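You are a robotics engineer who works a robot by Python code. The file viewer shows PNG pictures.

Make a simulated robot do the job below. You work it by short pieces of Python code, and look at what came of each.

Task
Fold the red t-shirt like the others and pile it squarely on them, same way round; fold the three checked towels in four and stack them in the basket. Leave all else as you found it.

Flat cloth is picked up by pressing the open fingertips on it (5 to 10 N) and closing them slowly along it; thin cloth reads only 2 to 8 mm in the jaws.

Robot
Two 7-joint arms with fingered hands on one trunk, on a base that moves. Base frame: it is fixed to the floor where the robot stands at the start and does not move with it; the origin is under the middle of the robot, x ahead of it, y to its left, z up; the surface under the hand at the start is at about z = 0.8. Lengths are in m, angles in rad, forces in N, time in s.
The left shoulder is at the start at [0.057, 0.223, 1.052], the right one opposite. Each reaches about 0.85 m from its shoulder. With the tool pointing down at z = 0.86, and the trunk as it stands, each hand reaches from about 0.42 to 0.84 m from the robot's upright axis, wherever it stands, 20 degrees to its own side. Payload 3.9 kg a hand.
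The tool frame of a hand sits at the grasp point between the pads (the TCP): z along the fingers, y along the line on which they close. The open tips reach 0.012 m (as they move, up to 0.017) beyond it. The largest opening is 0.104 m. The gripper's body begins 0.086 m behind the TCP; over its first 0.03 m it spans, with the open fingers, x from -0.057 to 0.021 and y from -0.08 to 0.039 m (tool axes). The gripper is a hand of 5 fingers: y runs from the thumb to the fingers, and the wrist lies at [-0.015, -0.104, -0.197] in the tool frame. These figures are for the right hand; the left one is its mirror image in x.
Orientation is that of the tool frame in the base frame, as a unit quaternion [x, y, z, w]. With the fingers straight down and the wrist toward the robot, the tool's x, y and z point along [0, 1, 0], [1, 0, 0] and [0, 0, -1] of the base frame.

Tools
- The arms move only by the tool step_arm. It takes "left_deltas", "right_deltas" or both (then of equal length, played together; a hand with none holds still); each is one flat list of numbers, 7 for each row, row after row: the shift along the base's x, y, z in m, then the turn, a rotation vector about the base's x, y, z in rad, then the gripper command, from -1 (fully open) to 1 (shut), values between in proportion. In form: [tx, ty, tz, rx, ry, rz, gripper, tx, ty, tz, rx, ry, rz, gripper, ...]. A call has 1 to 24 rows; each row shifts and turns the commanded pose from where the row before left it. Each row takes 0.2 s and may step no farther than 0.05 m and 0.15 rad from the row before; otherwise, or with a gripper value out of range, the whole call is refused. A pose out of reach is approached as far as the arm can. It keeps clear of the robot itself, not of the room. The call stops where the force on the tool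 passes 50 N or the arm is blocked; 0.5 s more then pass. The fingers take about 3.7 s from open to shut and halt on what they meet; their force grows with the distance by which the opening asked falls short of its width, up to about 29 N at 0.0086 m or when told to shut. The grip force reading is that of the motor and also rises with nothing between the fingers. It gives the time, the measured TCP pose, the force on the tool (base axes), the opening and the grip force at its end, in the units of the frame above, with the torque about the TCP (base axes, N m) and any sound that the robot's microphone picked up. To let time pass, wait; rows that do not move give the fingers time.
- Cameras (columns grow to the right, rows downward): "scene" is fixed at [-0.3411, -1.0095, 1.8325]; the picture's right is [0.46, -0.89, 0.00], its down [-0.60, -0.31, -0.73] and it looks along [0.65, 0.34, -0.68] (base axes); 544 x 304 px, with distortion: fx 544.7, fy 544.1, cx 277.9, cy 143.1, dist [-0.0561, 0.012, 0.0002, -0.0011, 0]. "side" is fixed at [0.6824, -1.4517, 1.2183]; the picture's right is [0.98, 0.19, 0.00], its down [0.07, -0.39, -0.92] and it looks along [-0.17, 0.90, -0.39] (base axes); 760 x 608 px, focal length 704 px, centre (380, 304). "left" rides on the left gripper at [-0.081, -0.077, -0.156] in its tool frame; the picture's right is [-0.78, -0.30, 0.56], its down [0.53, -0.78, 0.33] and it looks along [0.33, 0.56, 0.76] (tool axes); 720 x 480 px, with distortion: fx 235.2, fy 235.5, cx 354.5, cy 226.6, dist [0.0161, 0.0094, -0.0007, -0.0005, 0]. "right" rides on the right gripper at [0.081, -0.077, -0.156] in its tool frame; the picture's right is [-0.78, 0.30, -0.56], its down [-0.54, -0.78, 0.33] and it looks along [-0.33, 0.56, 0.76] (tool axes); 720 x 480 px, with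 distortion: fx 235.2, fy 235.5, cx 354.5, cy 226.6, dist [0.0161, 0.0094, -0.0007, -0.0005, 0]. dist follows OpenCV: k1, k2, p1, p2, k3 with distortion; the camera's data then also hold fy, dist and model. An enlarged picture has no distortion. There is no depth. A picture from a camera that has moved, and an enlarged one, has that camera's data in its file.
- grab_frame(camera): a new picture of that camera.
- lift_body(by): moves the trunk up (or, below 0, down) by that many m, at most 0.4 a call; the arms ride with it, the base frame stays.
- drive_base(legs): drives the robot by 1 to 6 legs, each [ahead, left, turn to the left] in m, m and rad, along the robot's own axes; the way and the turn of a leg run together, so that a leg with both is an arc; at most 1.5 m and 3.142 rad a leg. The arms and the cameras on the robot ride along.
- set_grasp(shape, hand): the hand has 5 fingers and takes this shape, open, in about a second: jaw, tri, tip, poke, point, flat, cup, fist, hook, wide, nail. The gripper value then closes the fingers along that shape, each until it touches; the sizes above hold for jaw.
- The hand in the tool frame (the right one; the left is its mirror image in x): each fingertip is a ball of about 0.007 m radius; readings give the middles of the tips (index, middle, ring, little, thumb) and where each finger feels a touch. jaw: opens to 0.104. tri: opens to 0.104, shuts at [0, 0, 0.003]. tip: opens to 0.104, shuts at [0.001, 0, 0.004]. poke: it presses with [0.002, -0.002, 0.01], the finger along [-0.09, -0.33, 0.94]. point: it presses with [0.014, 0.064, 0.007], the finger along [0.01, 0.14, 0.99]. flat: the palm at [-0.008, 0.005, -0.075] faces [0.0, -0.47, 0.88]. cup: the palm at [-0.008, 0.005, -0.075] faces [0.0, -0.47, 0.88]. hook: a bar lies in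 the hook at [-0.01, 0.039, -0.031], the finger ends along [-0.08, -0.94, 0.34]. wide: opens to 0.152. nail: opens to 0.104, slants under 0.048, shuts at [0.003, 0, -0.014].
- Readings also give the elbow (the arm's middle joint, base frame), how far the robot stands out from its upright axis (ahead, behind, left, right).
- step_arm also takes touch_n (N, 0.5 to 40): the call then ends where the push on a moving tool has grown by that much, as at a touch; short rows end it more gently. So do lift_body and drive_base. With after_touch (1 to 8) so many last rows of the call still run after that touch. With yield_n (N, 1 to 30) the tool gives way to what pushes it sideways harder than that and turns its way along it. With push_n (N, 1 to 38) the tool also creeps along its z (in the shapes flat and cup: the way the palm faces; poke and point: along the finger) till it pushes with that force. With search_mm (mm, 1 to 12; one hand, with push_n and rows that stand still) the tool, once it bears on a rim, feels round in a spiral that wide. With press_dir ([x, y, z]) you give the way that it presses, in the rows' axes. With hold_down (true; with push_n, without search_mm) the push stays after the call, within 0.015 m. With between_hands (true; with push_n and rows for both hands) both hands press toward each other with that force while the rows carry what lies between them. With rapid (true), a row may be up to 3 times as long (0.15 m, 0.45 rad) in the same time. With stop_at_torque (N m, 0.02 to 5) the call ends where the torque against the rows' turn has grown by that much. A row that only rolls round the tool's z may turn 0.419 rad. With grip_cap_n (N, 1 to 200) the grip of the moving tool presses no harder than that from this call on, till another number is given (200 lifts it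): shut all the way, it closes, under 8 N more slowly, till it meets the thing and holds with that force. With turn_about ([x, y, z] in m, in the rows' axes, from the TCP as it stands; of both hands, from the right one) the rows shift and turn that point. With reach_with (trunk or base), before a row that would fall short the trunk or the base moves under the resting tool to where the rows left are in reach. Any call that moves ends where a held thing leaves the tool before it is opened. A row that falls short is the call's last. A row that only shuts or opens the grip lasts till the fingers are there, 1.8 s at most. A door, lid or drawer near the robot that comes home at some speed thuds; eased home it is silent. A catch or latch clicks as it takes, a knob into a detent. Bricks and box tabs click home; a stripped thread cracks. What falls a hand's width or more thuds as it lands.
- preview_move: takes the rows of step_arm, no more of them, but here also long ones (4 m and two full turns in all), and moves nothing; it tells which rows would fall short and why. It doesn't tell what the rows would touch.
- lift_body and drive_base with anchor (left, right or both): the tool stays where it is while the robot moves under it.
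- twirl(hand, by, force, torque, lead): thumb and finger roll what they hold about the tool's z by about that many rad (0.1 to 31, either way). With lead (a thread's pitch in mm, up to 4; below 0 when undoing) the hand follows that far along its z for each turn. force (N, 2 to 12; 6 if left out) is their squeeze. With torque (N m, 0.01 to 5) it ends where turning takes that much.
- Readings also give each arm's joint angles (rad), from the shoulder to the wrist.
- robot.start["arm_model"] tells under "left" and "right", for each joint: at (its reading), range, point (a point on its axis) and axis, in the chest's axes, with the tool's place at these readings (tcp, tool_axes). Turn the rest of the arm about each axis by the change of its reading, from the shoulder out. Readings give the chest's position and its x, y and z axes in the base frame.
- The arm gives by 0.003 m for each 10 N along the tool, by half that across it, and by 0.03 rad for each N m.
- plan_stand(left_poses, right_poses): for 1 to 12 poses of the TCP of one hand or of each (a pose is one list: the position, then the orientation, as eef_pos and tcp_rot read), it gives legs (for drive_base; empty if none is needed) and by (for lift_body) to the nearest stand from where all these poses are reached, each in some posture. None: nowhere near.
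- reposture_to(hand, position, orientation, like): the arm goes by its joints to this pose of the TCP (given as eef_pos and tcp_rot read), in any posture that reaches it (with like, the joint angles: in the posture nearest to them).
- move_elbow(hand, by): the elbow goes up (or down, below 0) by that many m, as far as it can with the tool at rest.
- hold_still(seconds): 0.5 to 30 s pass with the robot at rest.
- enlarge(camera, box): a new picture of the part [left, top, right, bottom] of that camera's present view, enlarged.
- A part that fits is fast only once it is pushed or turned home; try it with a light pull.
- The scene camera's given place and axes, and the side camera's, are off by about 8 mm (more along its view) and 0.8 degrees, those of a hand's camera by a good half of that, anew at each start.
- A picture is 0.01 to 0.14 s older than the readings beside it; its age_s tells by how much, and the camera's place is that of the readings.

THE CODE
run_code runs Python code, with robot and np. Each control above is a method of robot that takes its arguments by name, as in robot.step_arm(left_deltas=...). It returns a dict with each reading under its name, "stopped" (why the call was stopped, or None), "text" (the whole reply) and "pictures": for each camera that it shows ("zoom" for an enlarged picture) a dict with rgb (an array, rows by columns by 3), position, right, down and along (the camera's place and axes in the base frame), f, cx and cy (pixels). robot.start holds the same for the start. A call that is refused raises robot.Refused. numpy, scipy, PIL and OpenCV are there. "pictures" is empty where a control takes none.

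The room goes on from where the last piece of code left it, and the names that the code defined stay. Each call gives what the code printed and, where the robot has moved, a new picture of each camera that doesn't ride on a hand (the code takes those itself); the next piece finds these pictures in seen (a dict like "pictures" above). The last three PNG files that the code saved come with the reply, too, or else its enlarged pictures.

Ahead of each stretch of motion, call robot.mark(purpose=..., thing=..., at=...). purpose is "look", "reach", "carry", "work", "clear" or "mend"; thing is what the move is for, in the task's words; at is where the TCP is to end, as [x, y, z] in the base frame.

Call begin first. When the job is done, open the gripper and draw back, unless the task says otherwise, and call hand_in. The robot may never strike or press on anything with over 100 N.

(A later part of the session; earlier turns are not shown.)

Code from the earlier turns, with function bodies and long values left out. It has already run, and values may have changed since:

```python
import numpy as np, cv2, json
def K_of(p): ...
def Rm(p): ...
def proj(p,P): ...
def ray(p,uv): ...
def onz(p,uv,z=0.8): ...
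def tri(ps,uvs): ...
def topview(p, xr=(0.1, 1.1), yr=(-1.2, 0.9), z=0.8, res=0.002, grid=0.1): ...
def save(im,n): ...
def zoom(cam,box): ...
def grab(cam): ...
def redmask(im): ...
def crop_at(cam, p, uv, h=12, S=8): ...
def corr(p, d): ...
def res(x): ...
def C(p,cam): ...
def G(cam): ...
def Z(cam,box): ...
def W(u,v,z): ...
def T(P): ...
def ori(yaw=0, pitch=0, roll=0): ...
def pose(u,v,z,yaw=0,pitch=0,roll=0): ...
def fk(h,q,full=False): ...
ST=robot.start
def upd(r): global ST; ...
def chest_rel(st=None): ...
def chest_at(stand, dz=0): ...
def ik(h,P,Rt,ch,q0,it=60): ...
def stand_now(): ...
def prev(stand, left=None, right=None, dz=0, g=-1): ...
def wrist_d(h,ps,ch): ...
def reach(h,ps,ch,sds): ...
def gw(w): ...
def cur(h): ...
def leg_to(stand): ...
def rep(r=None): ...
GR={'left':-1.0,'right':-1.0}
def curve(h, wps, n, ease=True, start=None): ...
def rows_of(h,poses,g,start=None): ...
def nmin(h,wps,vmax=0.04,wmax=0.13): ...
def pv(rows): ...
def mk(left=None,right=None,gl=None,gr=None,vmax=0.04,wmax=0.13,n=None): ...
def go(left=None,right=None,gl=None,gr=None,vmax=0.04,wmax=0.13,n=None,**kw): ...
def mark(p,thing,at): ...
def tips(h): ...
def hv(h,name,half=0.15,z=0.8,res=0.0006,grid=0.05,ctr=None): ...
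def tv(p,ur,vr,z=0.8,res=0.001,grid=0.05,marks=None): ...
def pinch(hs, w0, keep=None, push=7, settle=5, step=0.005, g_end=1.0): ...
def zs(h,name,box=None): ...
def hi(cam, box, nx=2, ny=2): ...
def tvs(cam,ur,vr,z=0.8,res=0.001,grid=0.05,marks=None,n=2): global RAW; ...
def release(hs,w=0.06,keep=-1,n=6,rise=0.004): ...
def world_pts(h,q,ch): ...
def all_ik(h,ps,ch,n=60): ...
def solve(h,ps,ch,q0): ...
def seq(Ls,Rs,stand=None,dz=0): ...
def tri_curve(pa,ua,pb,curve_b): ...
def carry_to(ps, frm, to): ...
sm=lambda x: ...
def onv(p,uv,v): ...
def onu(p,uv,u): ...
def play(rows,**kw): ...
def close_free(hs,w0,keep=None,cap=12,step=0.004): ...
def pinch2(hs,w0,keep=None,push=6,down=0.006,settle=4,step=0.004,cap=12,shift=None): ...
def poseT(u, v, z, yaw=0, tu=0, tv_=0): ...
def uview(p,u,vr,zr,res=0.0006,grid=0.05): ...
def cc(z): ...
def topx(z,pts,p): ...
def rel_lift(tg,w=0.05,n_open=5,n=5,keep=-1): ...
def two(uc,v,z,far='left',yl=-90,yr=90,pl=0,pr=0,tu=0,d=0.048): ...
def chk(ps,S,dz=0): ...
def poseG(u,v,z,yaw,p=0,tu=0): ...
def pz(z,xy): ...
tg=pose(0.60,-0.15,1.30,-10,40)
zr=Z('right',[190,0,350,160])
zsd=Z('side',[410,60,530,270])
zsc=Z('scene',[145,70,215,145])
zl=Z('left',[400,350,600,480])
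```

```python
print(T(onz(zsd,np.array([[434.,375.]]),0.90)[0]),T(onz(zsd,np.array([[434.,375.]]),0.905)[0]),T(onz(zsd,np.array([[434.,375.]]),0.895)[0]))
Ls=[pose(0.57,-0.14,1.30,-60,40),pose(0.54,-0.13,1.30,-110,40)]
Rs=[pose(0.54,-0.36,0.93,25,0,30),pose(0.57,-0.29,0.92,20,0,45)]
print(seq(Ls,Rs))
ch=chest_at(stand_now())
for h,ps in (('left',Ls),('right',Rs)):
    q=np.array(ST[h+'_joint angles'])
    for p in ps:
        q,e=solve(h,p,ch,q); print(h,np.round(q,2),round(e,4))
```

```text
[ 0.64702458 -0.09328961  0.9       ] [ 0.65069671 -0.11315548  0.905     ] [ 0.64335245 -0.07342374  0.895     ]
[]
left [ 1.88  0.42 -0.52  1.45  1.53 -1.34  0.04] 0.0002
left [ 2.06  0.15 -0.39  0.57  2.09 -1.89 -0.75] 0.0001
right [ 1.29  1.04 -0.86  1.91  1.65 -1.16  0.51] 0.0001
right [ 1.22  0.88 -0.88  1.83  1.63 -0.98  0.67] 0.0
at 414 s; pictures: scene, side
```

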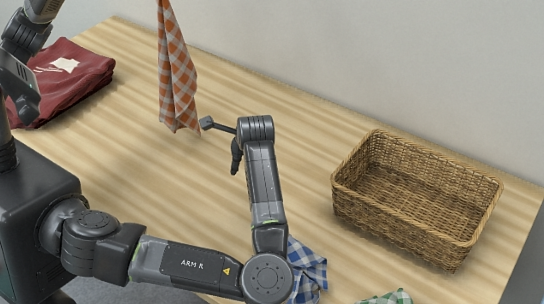

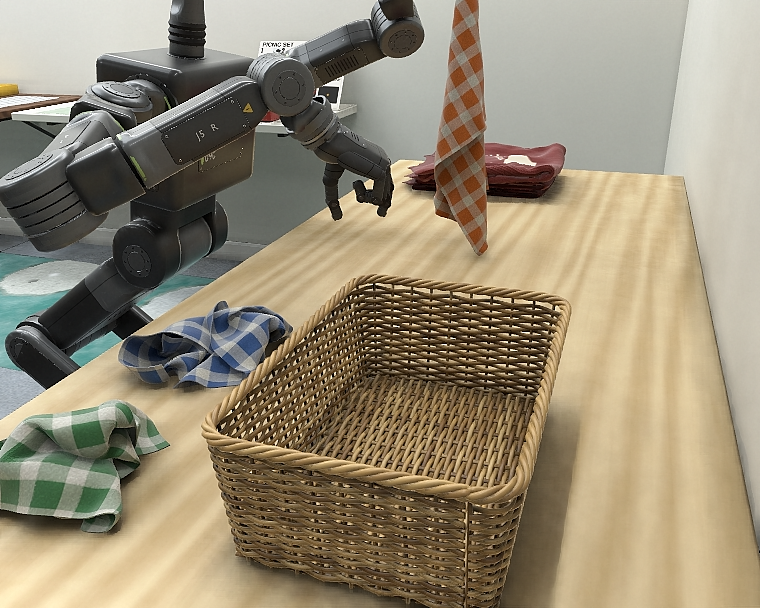

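```python
mark('mend','orange checked towel',Rs[-1])
go(left=Ls,right=Rs,gl=1,gr=gw(0.04),wmax=0.11); rep()
zr=G('right'); zsd=Z('side',[370,60,520,270]); zsc=Z('scene',[135,70,235,160])
save(zr['rgb'],'a.png'); save(zsd['rgb'],'b.png'); save(cv2.resize(zsc['rgb'],None,fx=2,fy=2),'c.png')
```

```text
t 418.5 stopped: None | stand [ 0.049 -0.19  -0.036] chest z 1.0567
  left [ 0.5406 -0.1296  1.3002] ypr [-1.104e+02  4.020e+01 -1.000e-01] F [0.6 0.7 0.1] open 0.0076 grip 9.9 elbow [0.41 0.08 1.17] q [ 2.08  0.18 -0.5   0.56  2.19 -1.87 -0.77]
  right [ 0.5703 -0.2886  0.9205] ypr [20.2 -0.4 44.9] F [ 0.1 -0.1 -0.1] open 0.0383 grip 0.0 elbow [ 0.31 -0.66  0.95] q [ 1.23  0.88 -0.88  1.83  1.62 -1.    0.69]
at 420 s; pictures: scene, side, a.png, b.png, c.png
```

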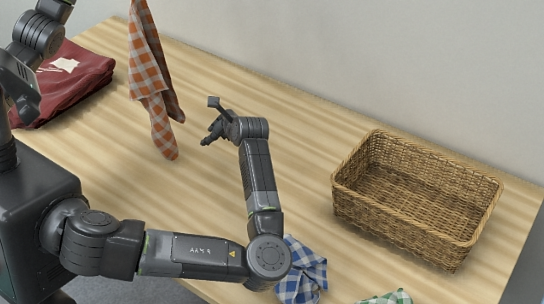

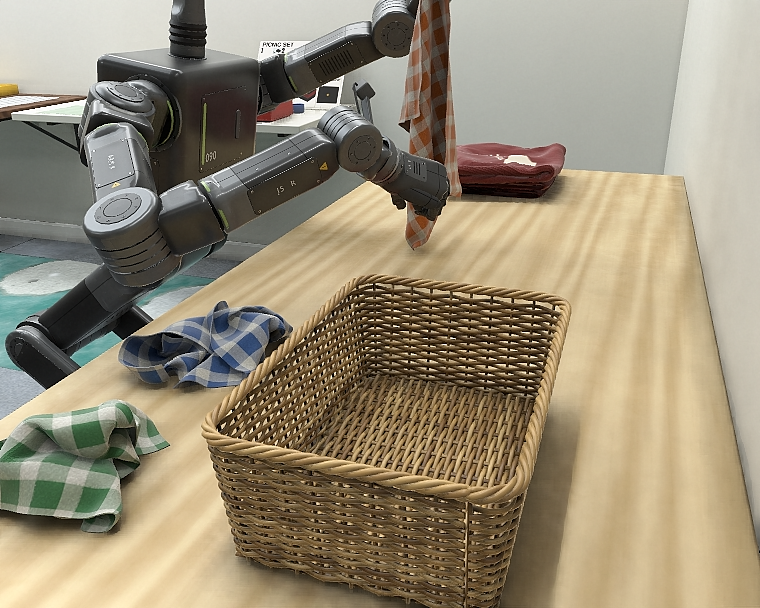

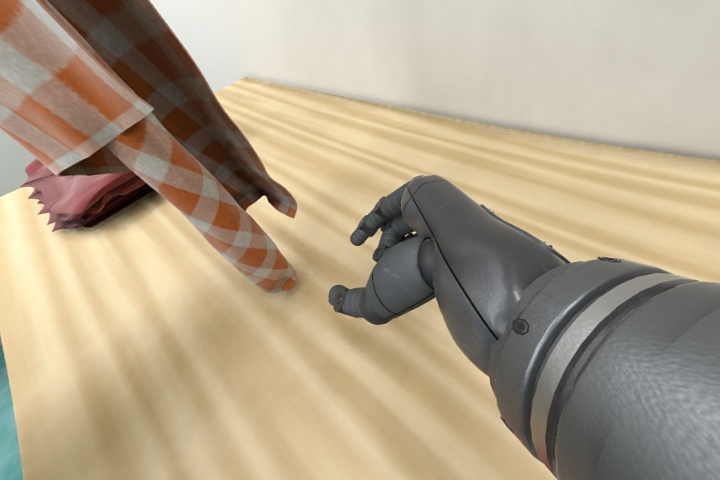

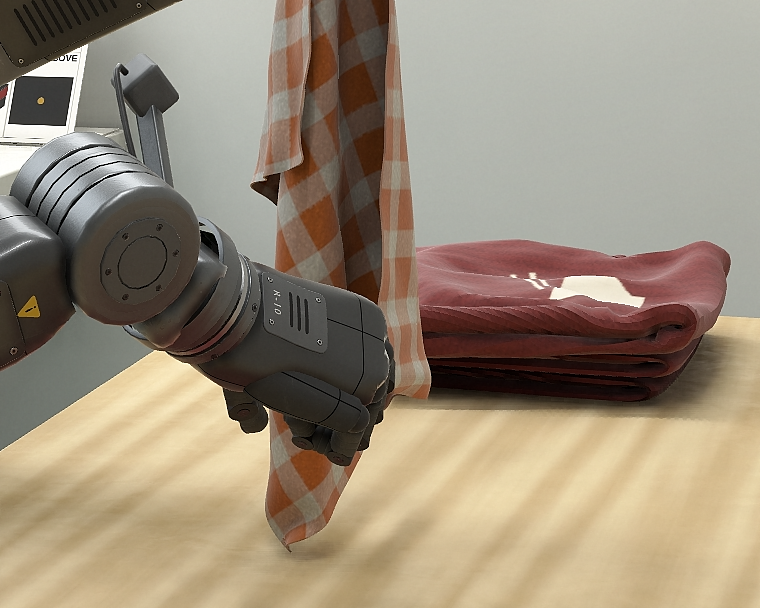

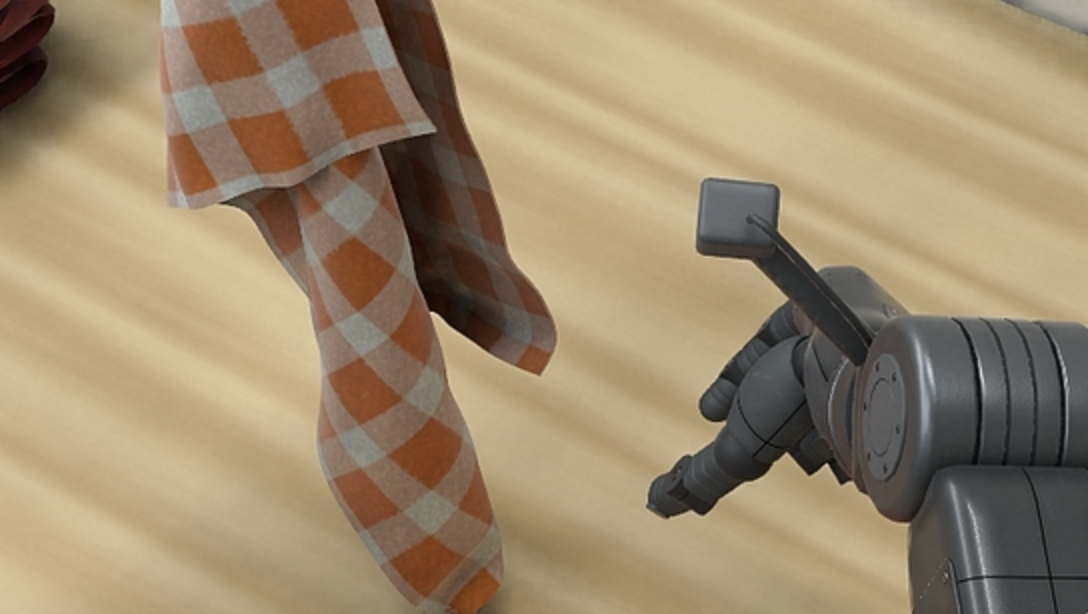

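```python
import time; time.sleep(2)
zr=Z('right',[220,140,360,260]); zsd=Z('side',[420,150,490,220]); zsc=Z('scene',[160,100,205,135])
save(zr['rgb'],'a.png'); save(zsd['rgb'],'b.png'); save(cv2.resize(zsc['rgb'],None,fx=2,fy=2),'c.png')
```

```text
at 420 s; pictures: a.png, b.png, c.png
```

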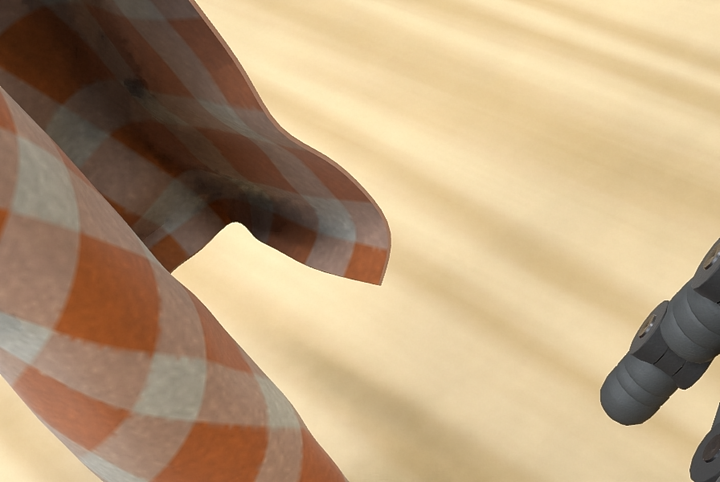

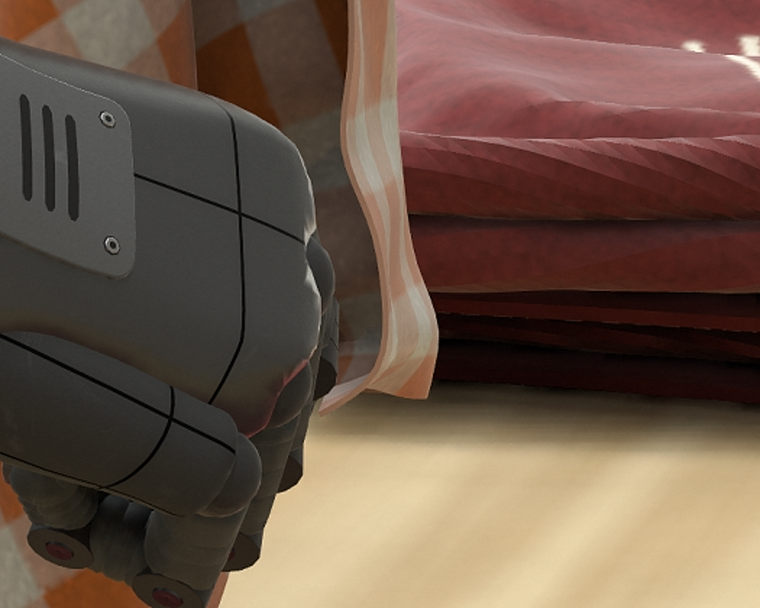

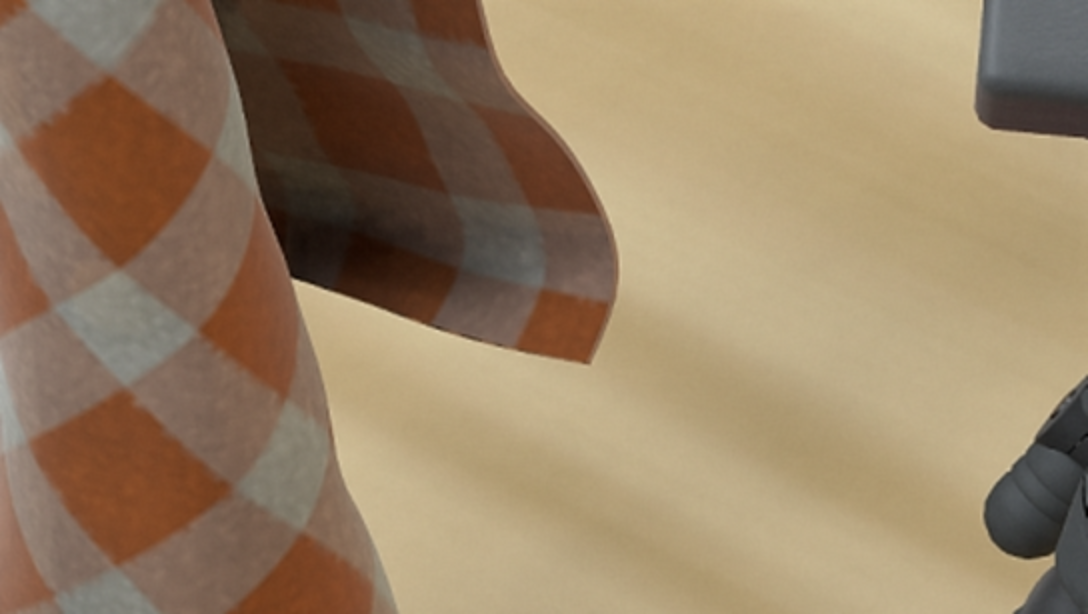

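```python
X,e=tri([zr,zsd,zsc],[(381,285),(319,413),(295,181.5)]); print('tip',np.round(T(X),4),np.round(e,1))
X,e=tri([zr,zsd],[(381,285),(319,413)]); print('tip r+side',np.round(T(X),4),np.round(e,1))
X,e=tri([zr,zsc],[(381,285),(295,181.5)]); print('tip r+scene',np.round(T(X),4),np.round(e,1))
for nm,a,b in [('edge up1',(389,250),(612/2,302/2)),('edge up2',(368,198),(602/2,215/2)),('bottom1',(343,277),(512/2,349/2)),('bottom2',(303,265),(430/2,327/2)),('sq corner',(353,243),(541/2,288/2))]:
    X,e=tri([zr,zsc],[a,b]); print(nm,np.round(T(X),4),np.round(e,1))
edge=[(319,413),(345,398),(368,386),(383,345),(383,290),(372,240),(350,190),(342,140),(350,60)]
for a in [(389,250),(368,198),(320,155),(275,125)]: print(tri_curve(zr,a,zsd,edge))
```

```text
tip [ 0.5947 -0.1884  0.9054] [10.1  1.9  8.8]
tip r+side [ 0.5946 -0.1847  0.9049] [2. 3.]
tip r+scene [ 0.5922 -0.1919  0.9091] [9.9 8.5]
edge up1 [ 0.5986 -0.1923  0.9171] [9.7 8.2]
edge up2 [ 0.5986 -0.1934  0.9355] [12.8 10.3]
bottom1 [ 0.5888 -0.1791  0.9083] [9.6 8.4]
bottom2 [ 0.5855 -0.1654  0.9087] [9.5 8.5]
sq corner [ 0.5951 -0.181   0.917 ] [9.4 8.1]
(array([ 0.603, -0.182,  0.91 ]), array([0.2, 0.3]))
(array([ 0.605, -0.18 ,  0.928]), array([0.2, 0.3]))
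(array([ 0.599, -0.181,  0.948]), array([0.1, 0.5]))
(array([ 0.595, -0.174,  0.958]), array([0.1, 0.3]))
at 420 s; pictures: none, as the robot has not moved
```

```python
tg=pose(0.598,-0.174,0.919,15,0,45)
mark('mend','orange checked towel',tg)
go(right=[pose(0.603,-0.225,0.922,15,0,45),tg],gr=gw(0.036),n=7); rep()
save(Z('right',[270,190,430,330])['rgb'],'a.png'); save(cv2.resize(Z('scene',[155,90,220,145])['rgb'],None,fx=2,fy=2),'c.png')
```

```text
t 422.9 stopped: None | stand [ 0.049 -0.19  -0.036] chest z 1.0567
  left [ 0.5407 -0.1292  1.3002] ypr [-1.103e+02  4.010e+01 -1.000e-01] F [0.8 0.9 0.1] open 0.0076 grip 10.5 elbow [0.41 0.08 1.17] q [ 2.07  0.18 -0.49  0.57  2.19 -1.87 -0.77]
  right [ 0.5983 -0.1747  0.9182] ypr [15.   0.2 45. ] F [ 0.  -0.3  0.4] open 0.0363 grip 0.0 elbow [ 0.37 -0.58  0.95] q [ 1.32  0.59 -1.01  1.77  1.25 -0.96  1.05]
at 424 s; pictures: scene, side, a.png, c.png
```

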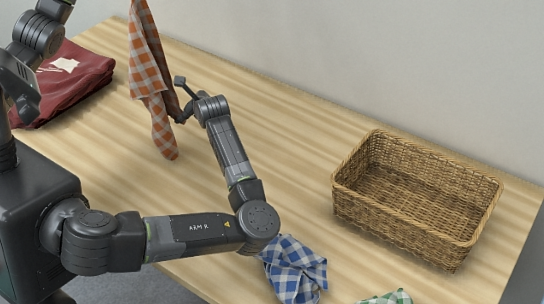

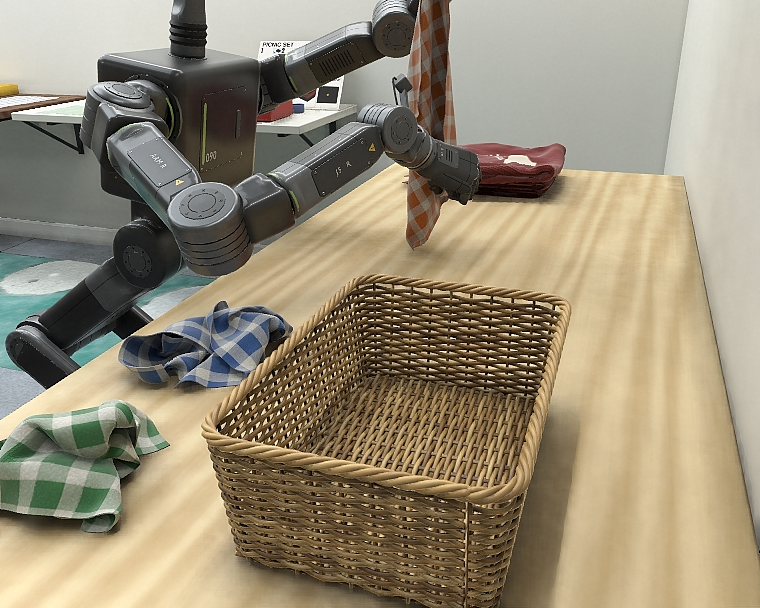

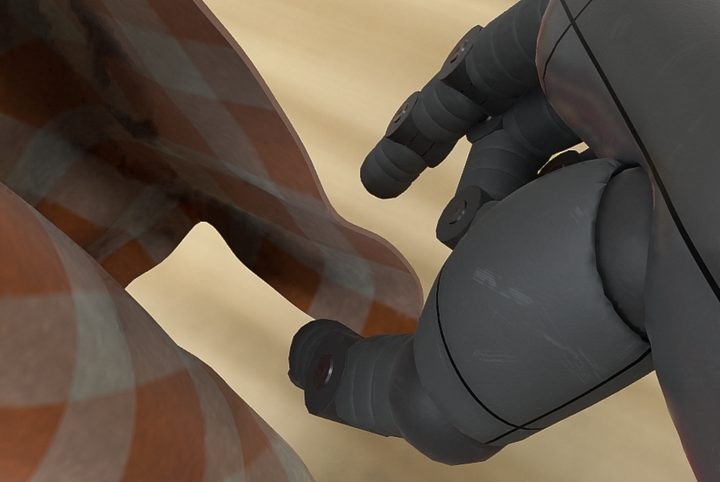

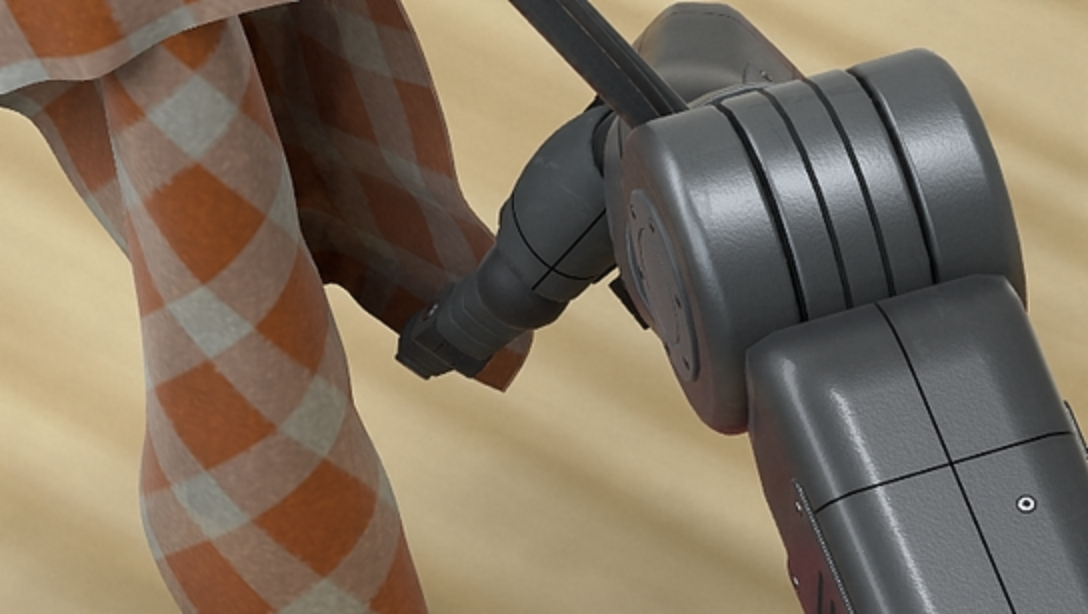

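```python
close_free(['right'],{'right':0.036},{'right':0},cap=10,step=0.005)
save(Z('right',[270,190,430,330])['rgb'],'a.png'); print(ST['right_fingertips'])
vl,vr=-0.01,-0.385
Ls=[pose(0.60,-0.08,1.24,-70,30),pose(0.68,vl,1.11,-25,12)]
Rs=[pose(0.63,-0.29,0.98,17,5,30),pose(0.68,vr,1.11,20,12,5)]
print(seq(Ls,Rs))
a=curve('left',Ls,16);b=curve('right',Rs,16); print(np.round(np.linalg.norm(a[:,:3]-b[:,:3],axis=1),3))
```

```text
t 428.7 stopped: None | stand [ 0.049 -0.19  -0.036] chest z 1.0567
  left [ 0.5406 -0.1292  1.3002] ypr [-1.103e+02  4.010e+01 -1.000e-01] F [0.8 0.7 0.2] open 0.0076 grip 9.8 elbow [0.41 0.08 1.17] q [ 2.07  0.18 -0.49  0.57  2.19 -1.87 -0.77]
  right [ 0.598  -0.1746  0.9178] ypr [15.1  0.1 45. ] F [0.2 0.  0. ] open 0.0 grip 9.8 elbow [ 0.37 -0.58  0.95] q [ 1.32  0.59 -1.02  1.77  1.26 -0.96  1.05]
[[0.0021, 0.0051, 0.0045], [-0.0087, -0.0034, -0.0575], [-0.025, -0.0054, -0.0649], [-0.0373, -0.0055, -0.07], [0.0015, -0.0071, 0.0034]]
[]
[0.387 0.381 0.374 0.364 0.355 0.346 0.339 0.333 0.33  0.329 0.332 0.34
 0.35  0.361 0.37  0.375]
at 429 s; pictures: scene, side, a.png
```

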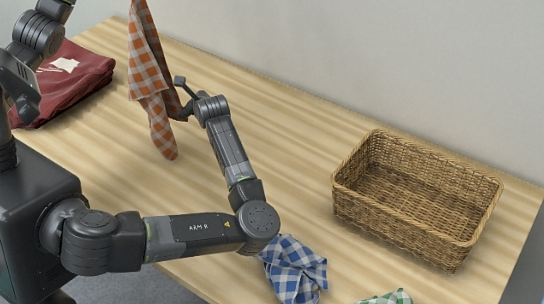

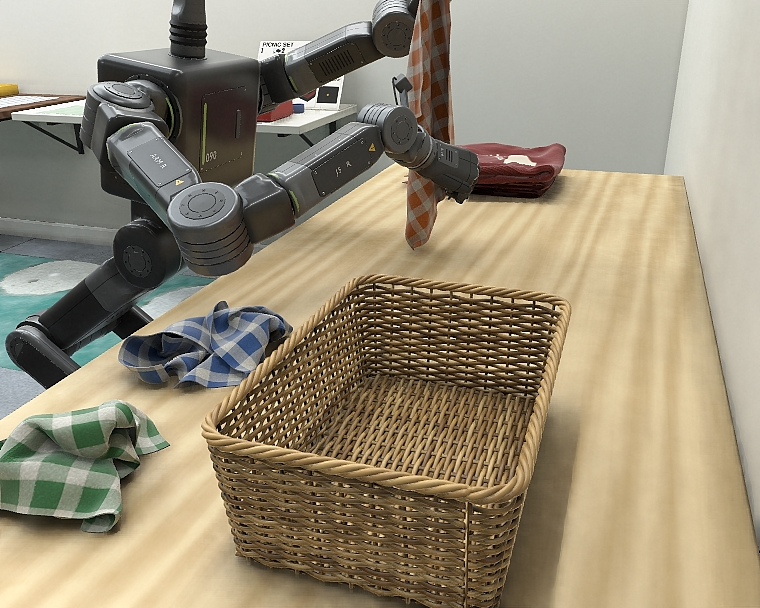

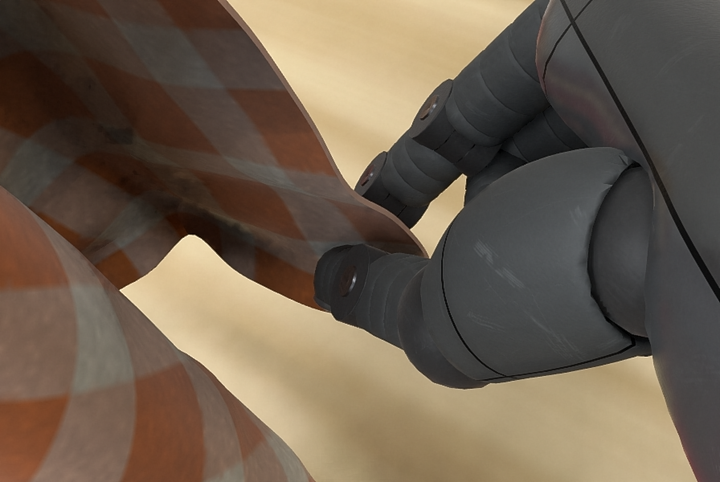

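```python
vl,vr=-0.005,-0.388
Ls=[pose(0.61,-0.07,1.25,-70,30),pose(0.70,vl,1.11,-25,12)]
Rs=[pose(0.64,-0.30,0.98,17,5,30),pose(0.70,vr,1.11,20,12,5)]
a=curve('left',Ls,16);b=curve('right',Rs,16); print(np.round(np.linalg.norm(a[:,:3]-b[:,:3],axis=1),3))
mark('work','orange checked towel',Rs[-1])
go(left=Ls,right=Rs,gl=1,gr=1,vmax=0.03,wmax=0.12); rep()
z=Z('scene',[130,0,290,150]); save(uview(z,0.70,(-0.45,0.05),(0.78,1.15)),'a.png'); save(np.hstack([G('left')['rgb'],G('right')['rgb']]),'b.png')
```

```text
[0.388 0.385 0.38  0.374 0.368 0.362 0.358 0.355 0.352 0.35  0.351 0.355
 0.363 0.371 0.379 0.383]
!! stopped in row 13 (left hand): the held thing left the tool; the commanded pose is now the measured one []
t 431.7 stopped: stopped in row 13 (left hand): the held thing left the tool; the commanded pose is now the measured one | stand [ 0.049 -0.19  -0.036] chest z 1.0559
  left [ 0.6684 -0.0253  1.1671] ypr [-39.3  18.   -1.6] F [0.2 0.9 1. ] open 0.0 grip 2.4 elbow [0.38 0.21 1.11] q [ 1.92  0.62 -0.89  1.29  1.52 -1.4   0.01]
  right [ 0.6786 -0.3641  1.0589] ypr [18.7  9.5 13.4] F [-0.1  0.1 -0.4] open 0.0 grip 9.9 elbow [ 0.37 -0.62  1.06] q [ 1.74  0.72 -0.97  1.47  1.38 -1.33  0.44]
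at 433 s; pictures: scene, side, a.png, b.png
```

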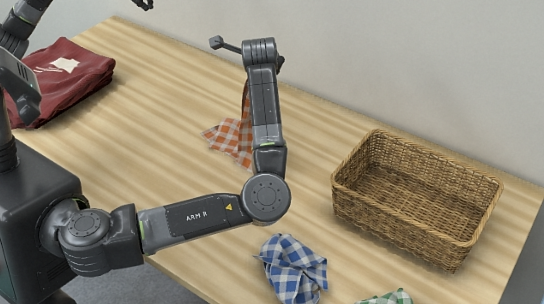

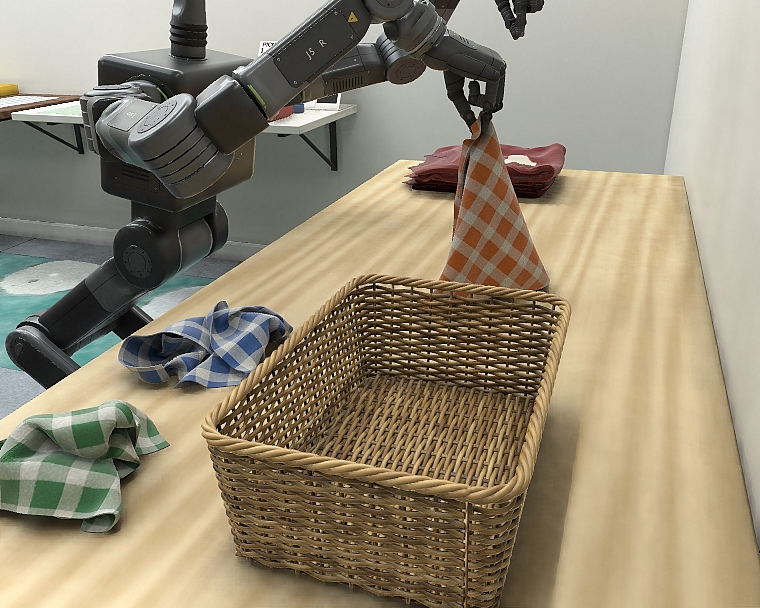

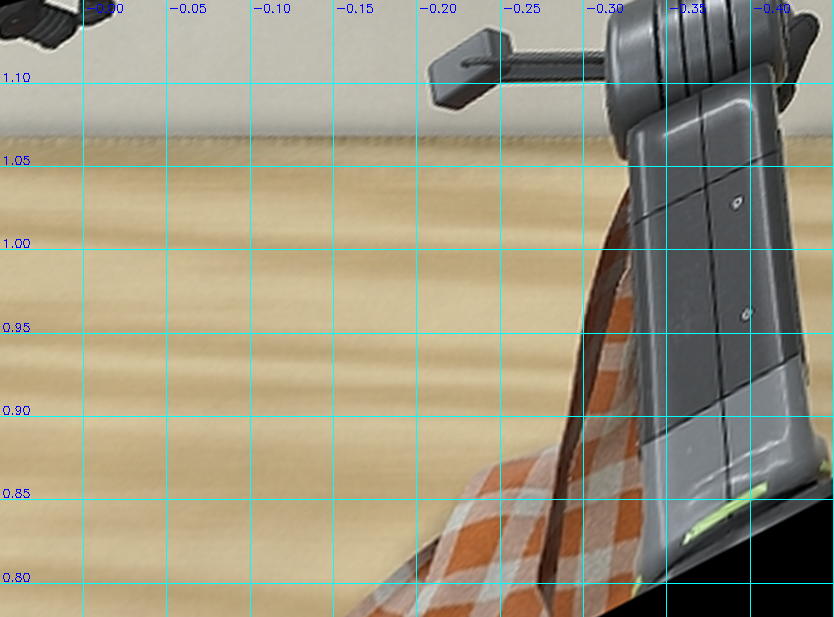

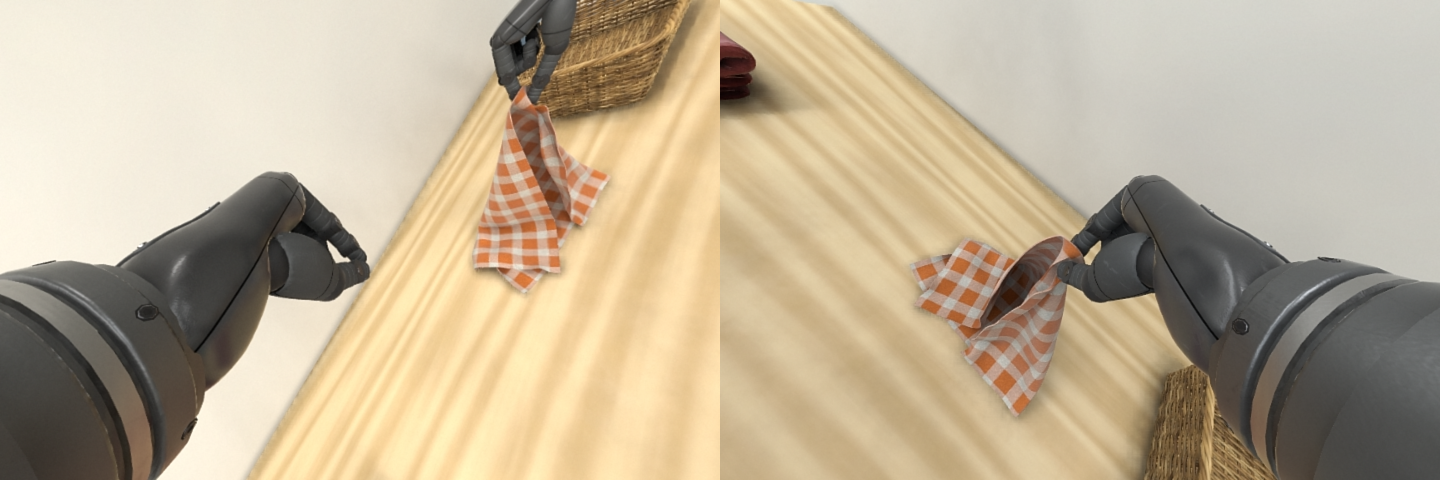

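```python
zl=Z('left',[440,160,640,310]); zr=Z('right',[170,220,350,400]); zsc=Z('scene',[190,100,270,180])
save(np.hstack([zl['rgb'],zr['rgb']]),'a.png')
save(np.hstack([tv(p,(0.55,0.80),(-0.35,-0.12),0.803,0.0005,0.02) for p in (zl,zr,zsc)]),'b.png'); print(GR)
```

```text
{'left': 1.0, 'right': 1.0}
at 434 s; pictures: a.png, b.png
```

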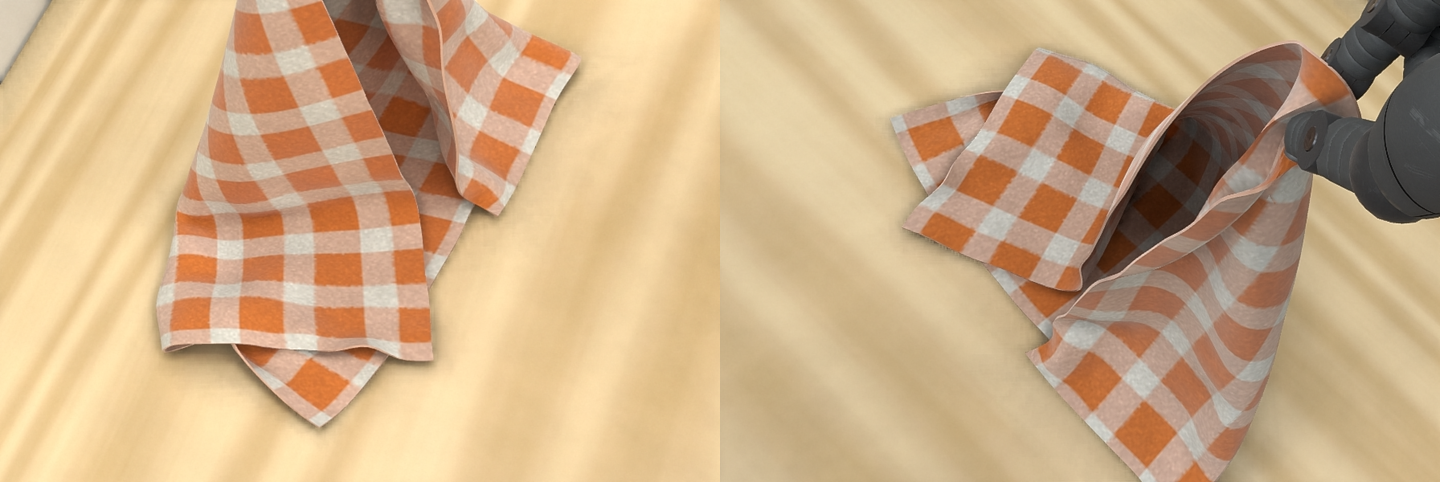

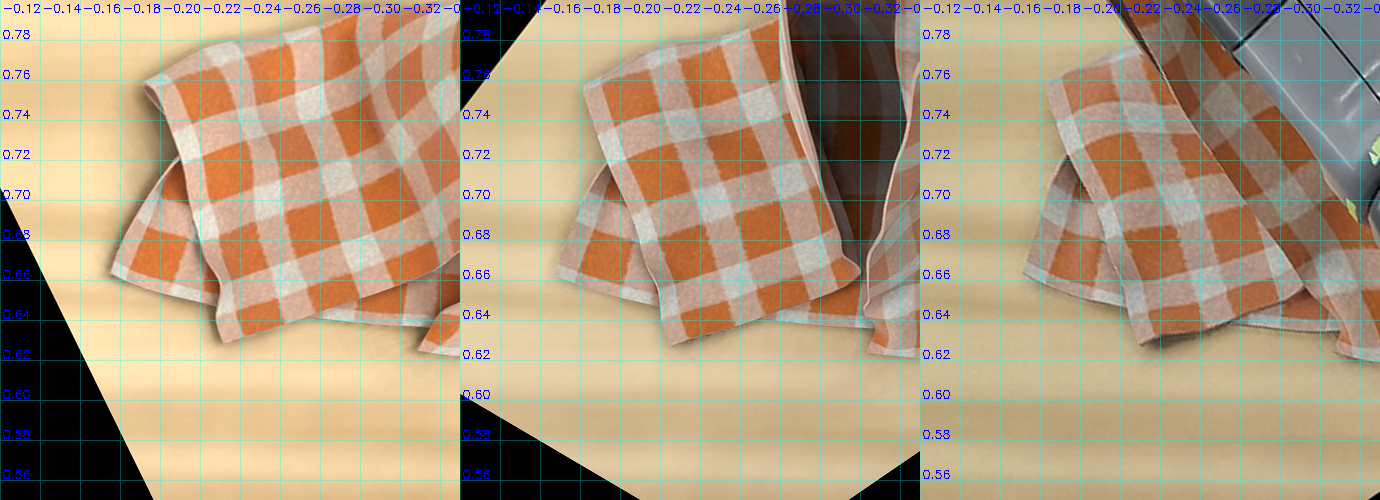

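```python
Rs=[pose(0.65,-0.33,1.18,20,25,8),pose(0.60,-0.28,1.30,20,40,0)]
Ls=[pose(0.62,-0.04,1.03,-28,8,-25),pose(0.59,-0.10,0.93,-20,0,-45)]
mark('mend','orange checked towel',Ls[-1])
go(left=Ls,right=Rs,gl=gw(0.04),gr=1,vmax=0.035); rep(); time.sleep(3)
save(G('left')['rgb'],'a.png'); save(Z('side',[370,60,540,290])['rgb'],'b.png'); save(cv2.resize(Z('scene',[145,60,265,180])['rgb'],None,fx=2,fy=2),'c.png')
```

```text
t 436.5 stopped: None | stand [ 0.049 -0.19  -0.036] chest z 1.0564
  left [ 0.5891 -0.1006  0.9302] ypr [-20.1  -0.2 -45.1] F [0.8 0.9 0.3] open 0.0409 grip 0.0 elbow [0.32 0.26 0.96] q [ 1.28  0.81 -0.89  1.74  1.63 -1.02  0.66]
  right [ 0.6006 -0.2795  1.3002] ypr [19.9 39.8 -0.1] F [ 0.1  0.  -0.7] open 0.0 grip 10.1 elbow [ 0.37 -0.57  1.17] q [ 2.13  0.56 -0.92  1.67  1.05 -1.42  0.72]
at 441 s; pictures: scene, side, a.png, b.png, c.png
```

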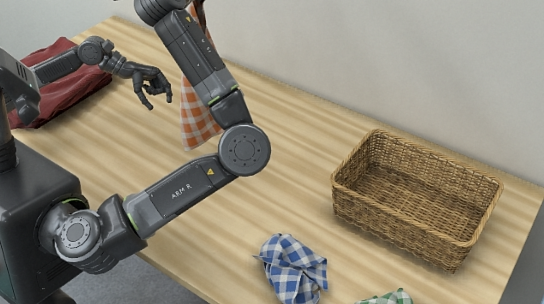

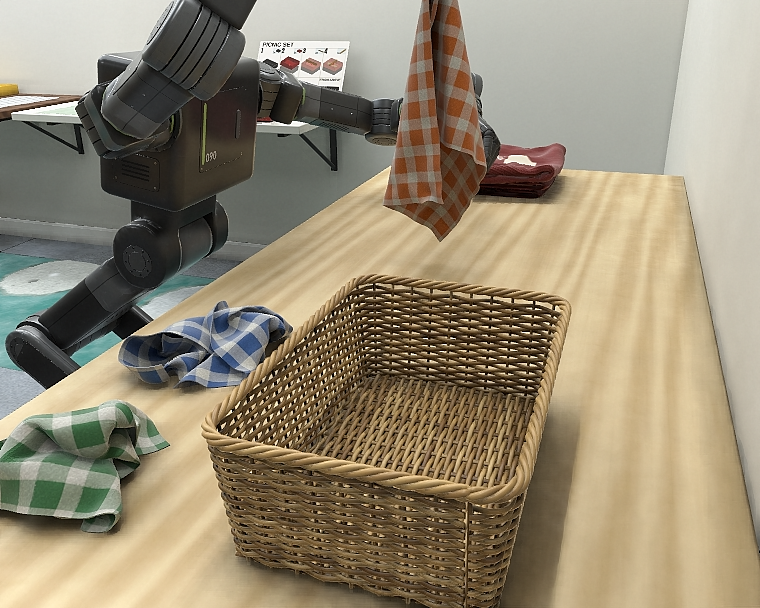

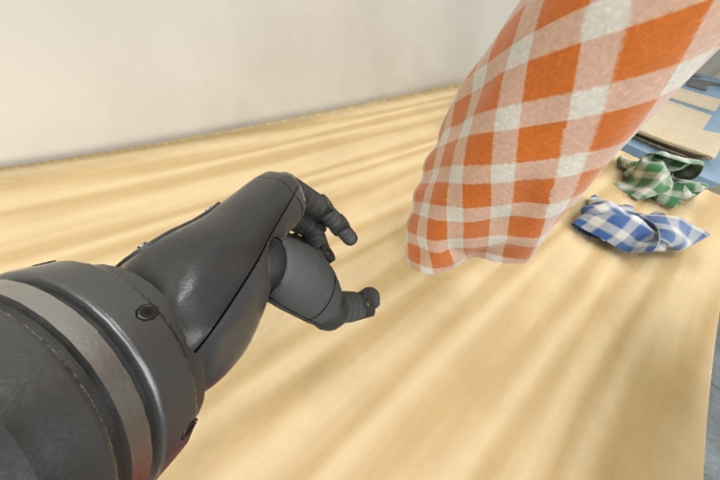

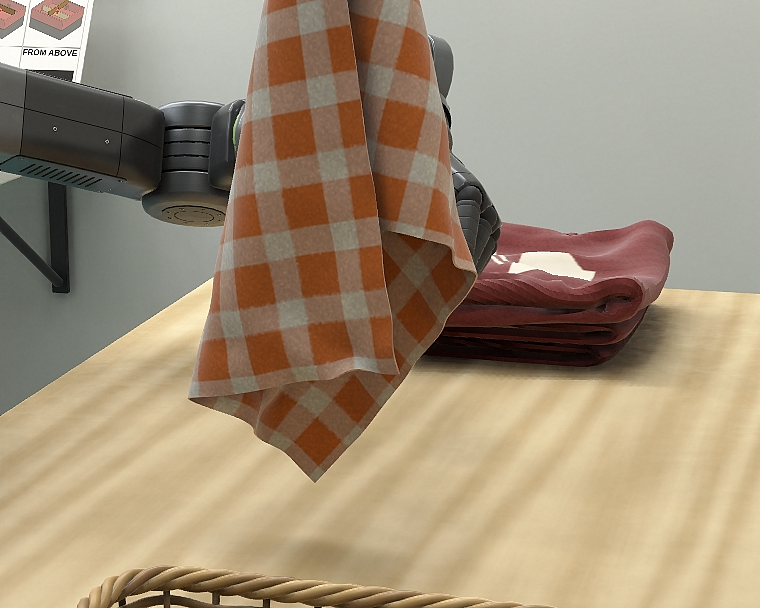

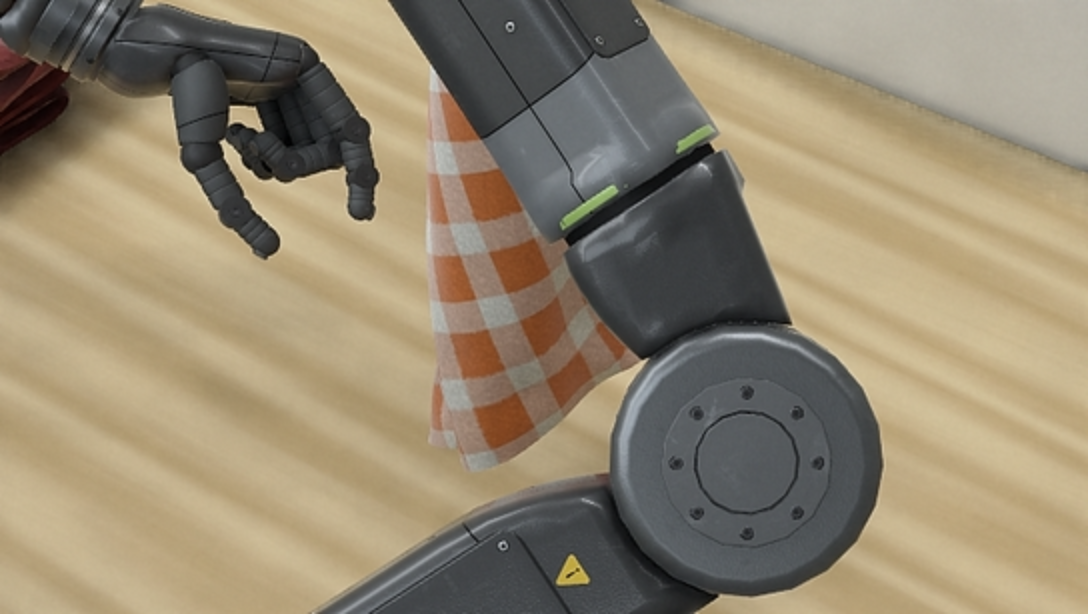

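```python
time.sleep(3)
zsd=Z('side',[370,60,540,290]); save(zsd['rgb'],'b.png'); save(G('right')['rgb'],'a.png')
```

```text
at 444 s; pictures: b.png, a.png
```

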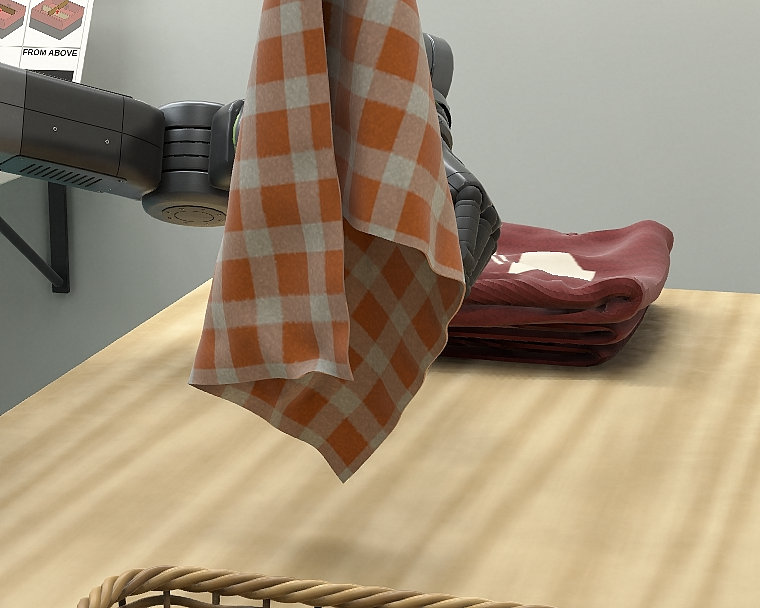

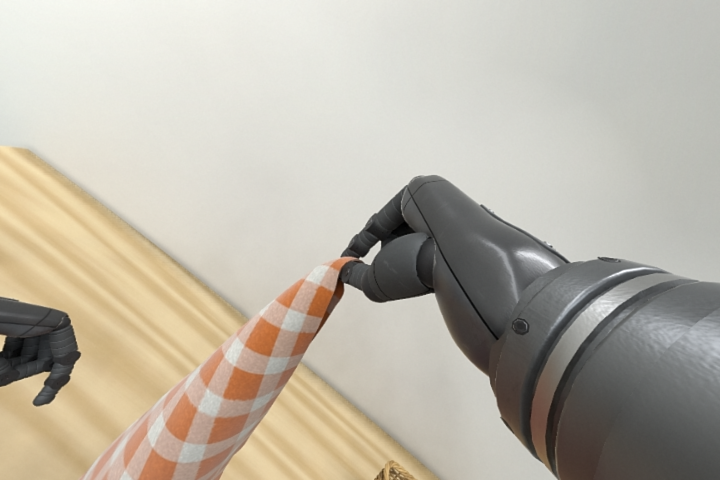

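```python
r=ray(zsd,np.array([[343.,483.]]))[0]; o=T(zsd['position']); rr=T(r); t=(-0.27-o[1])/rr[1]; print('bottom tip',o+t*rr)
Rs=[pose(0.565,-0.27,1.30,70,40),pose(0.53,-0.26,1.27,112,40)]
go(right=Rs,gr=1,wmax=0.10); rep(); time.sleep(3)
save(G('left')['rgb'],'a.png'); save(Z('side',[370,60,540,290])['rgb'],'b.png'); save(cv2.resize(Z('scene',[145,60,265,180])['rgb'],None,fx=2,fy=2),'c.png')
```

```text
bottom tip [ 0.60491761 -0.27        0.85089316]
t 449.1 stopped: None | stand [ 0.049 -0.19  -0.036] chest z 1.0556
  left [ 0.5897 -0.0993  0.9301] ypr [-20.1  -0.2 -45.1] F [1.  0.8 0.1] open 0.0409 grip 0.0 elbow [0.32 0.26 0.96] q [ 1.29  0.82 -0.9   1.74  1.64 -1.01  0.66]
  right [ 0.5292 -0.26    1.2702] ypr [112.2  40.3  -0.2] F [-0.1 -0.1 -0.5] open 0.0 grip 10.1 elbow [ 0.42 -0.49  1.13] q [ 1.93  0.25 -0.47  0.82  2.24 -1.82 -0.7 ]
at 450 s; pictures: scene, side, a.png, b.png, c.png
```

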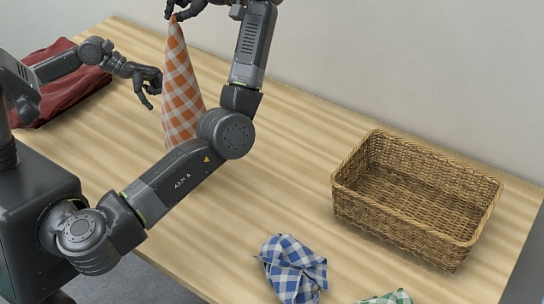

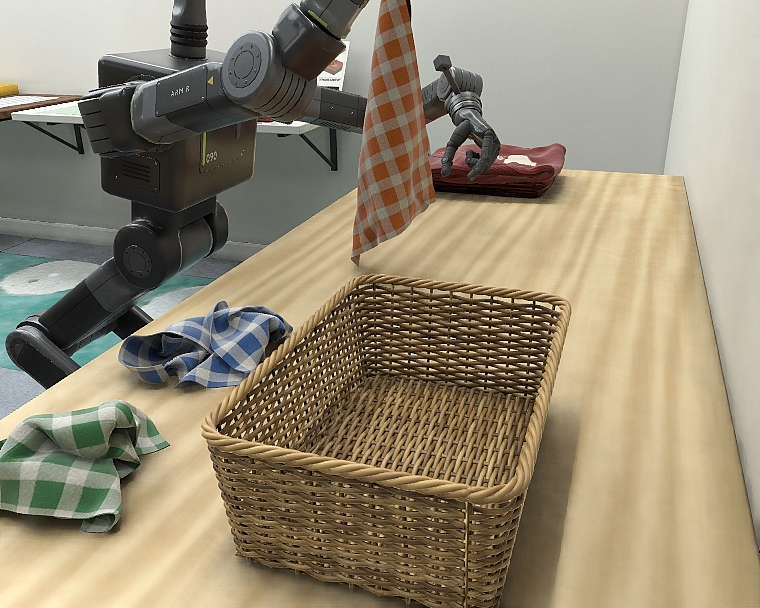

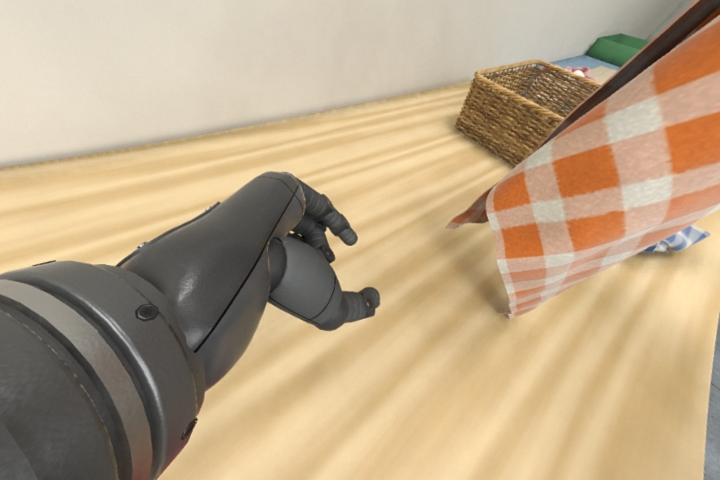

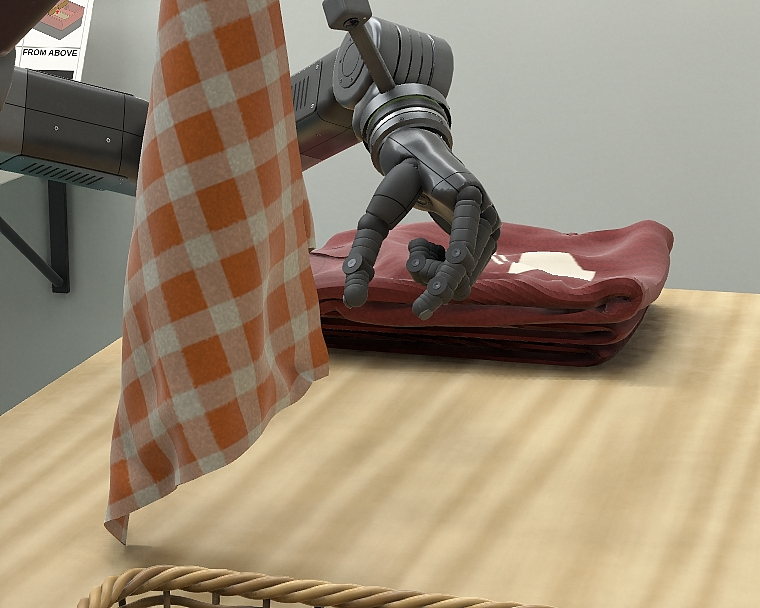

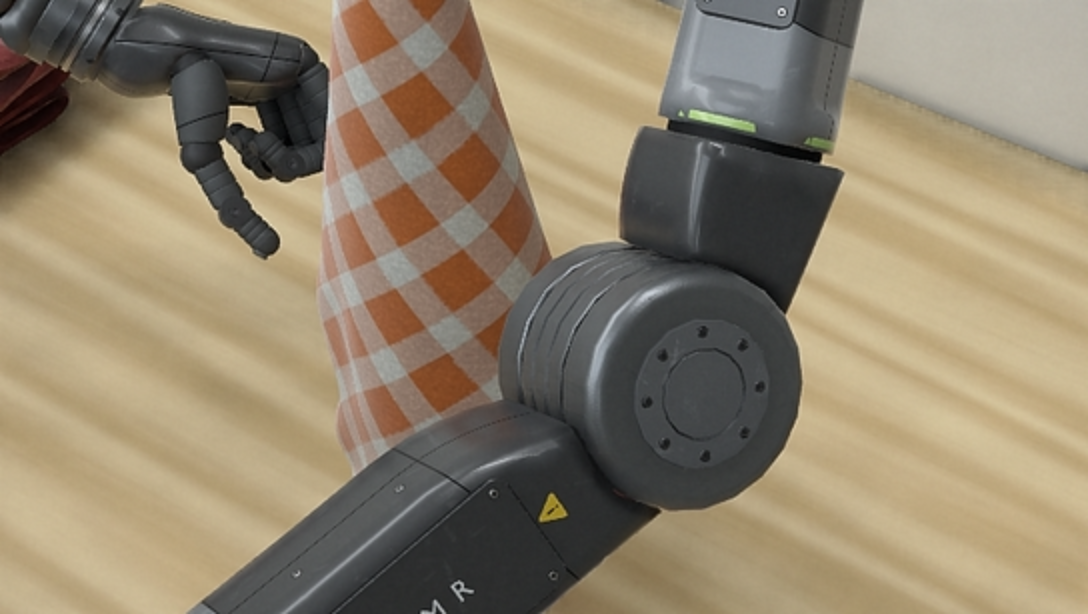

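```python
time.sleep(3)
zl=Z('left',[420,150,560,260]); zsd=Z('side',[400,160,460,220])
save(zl['rgb'],'a.png'); save(zsd['rgb'],'b.png')
```

```text
at 450 s; pictures: a.png, b.png
```

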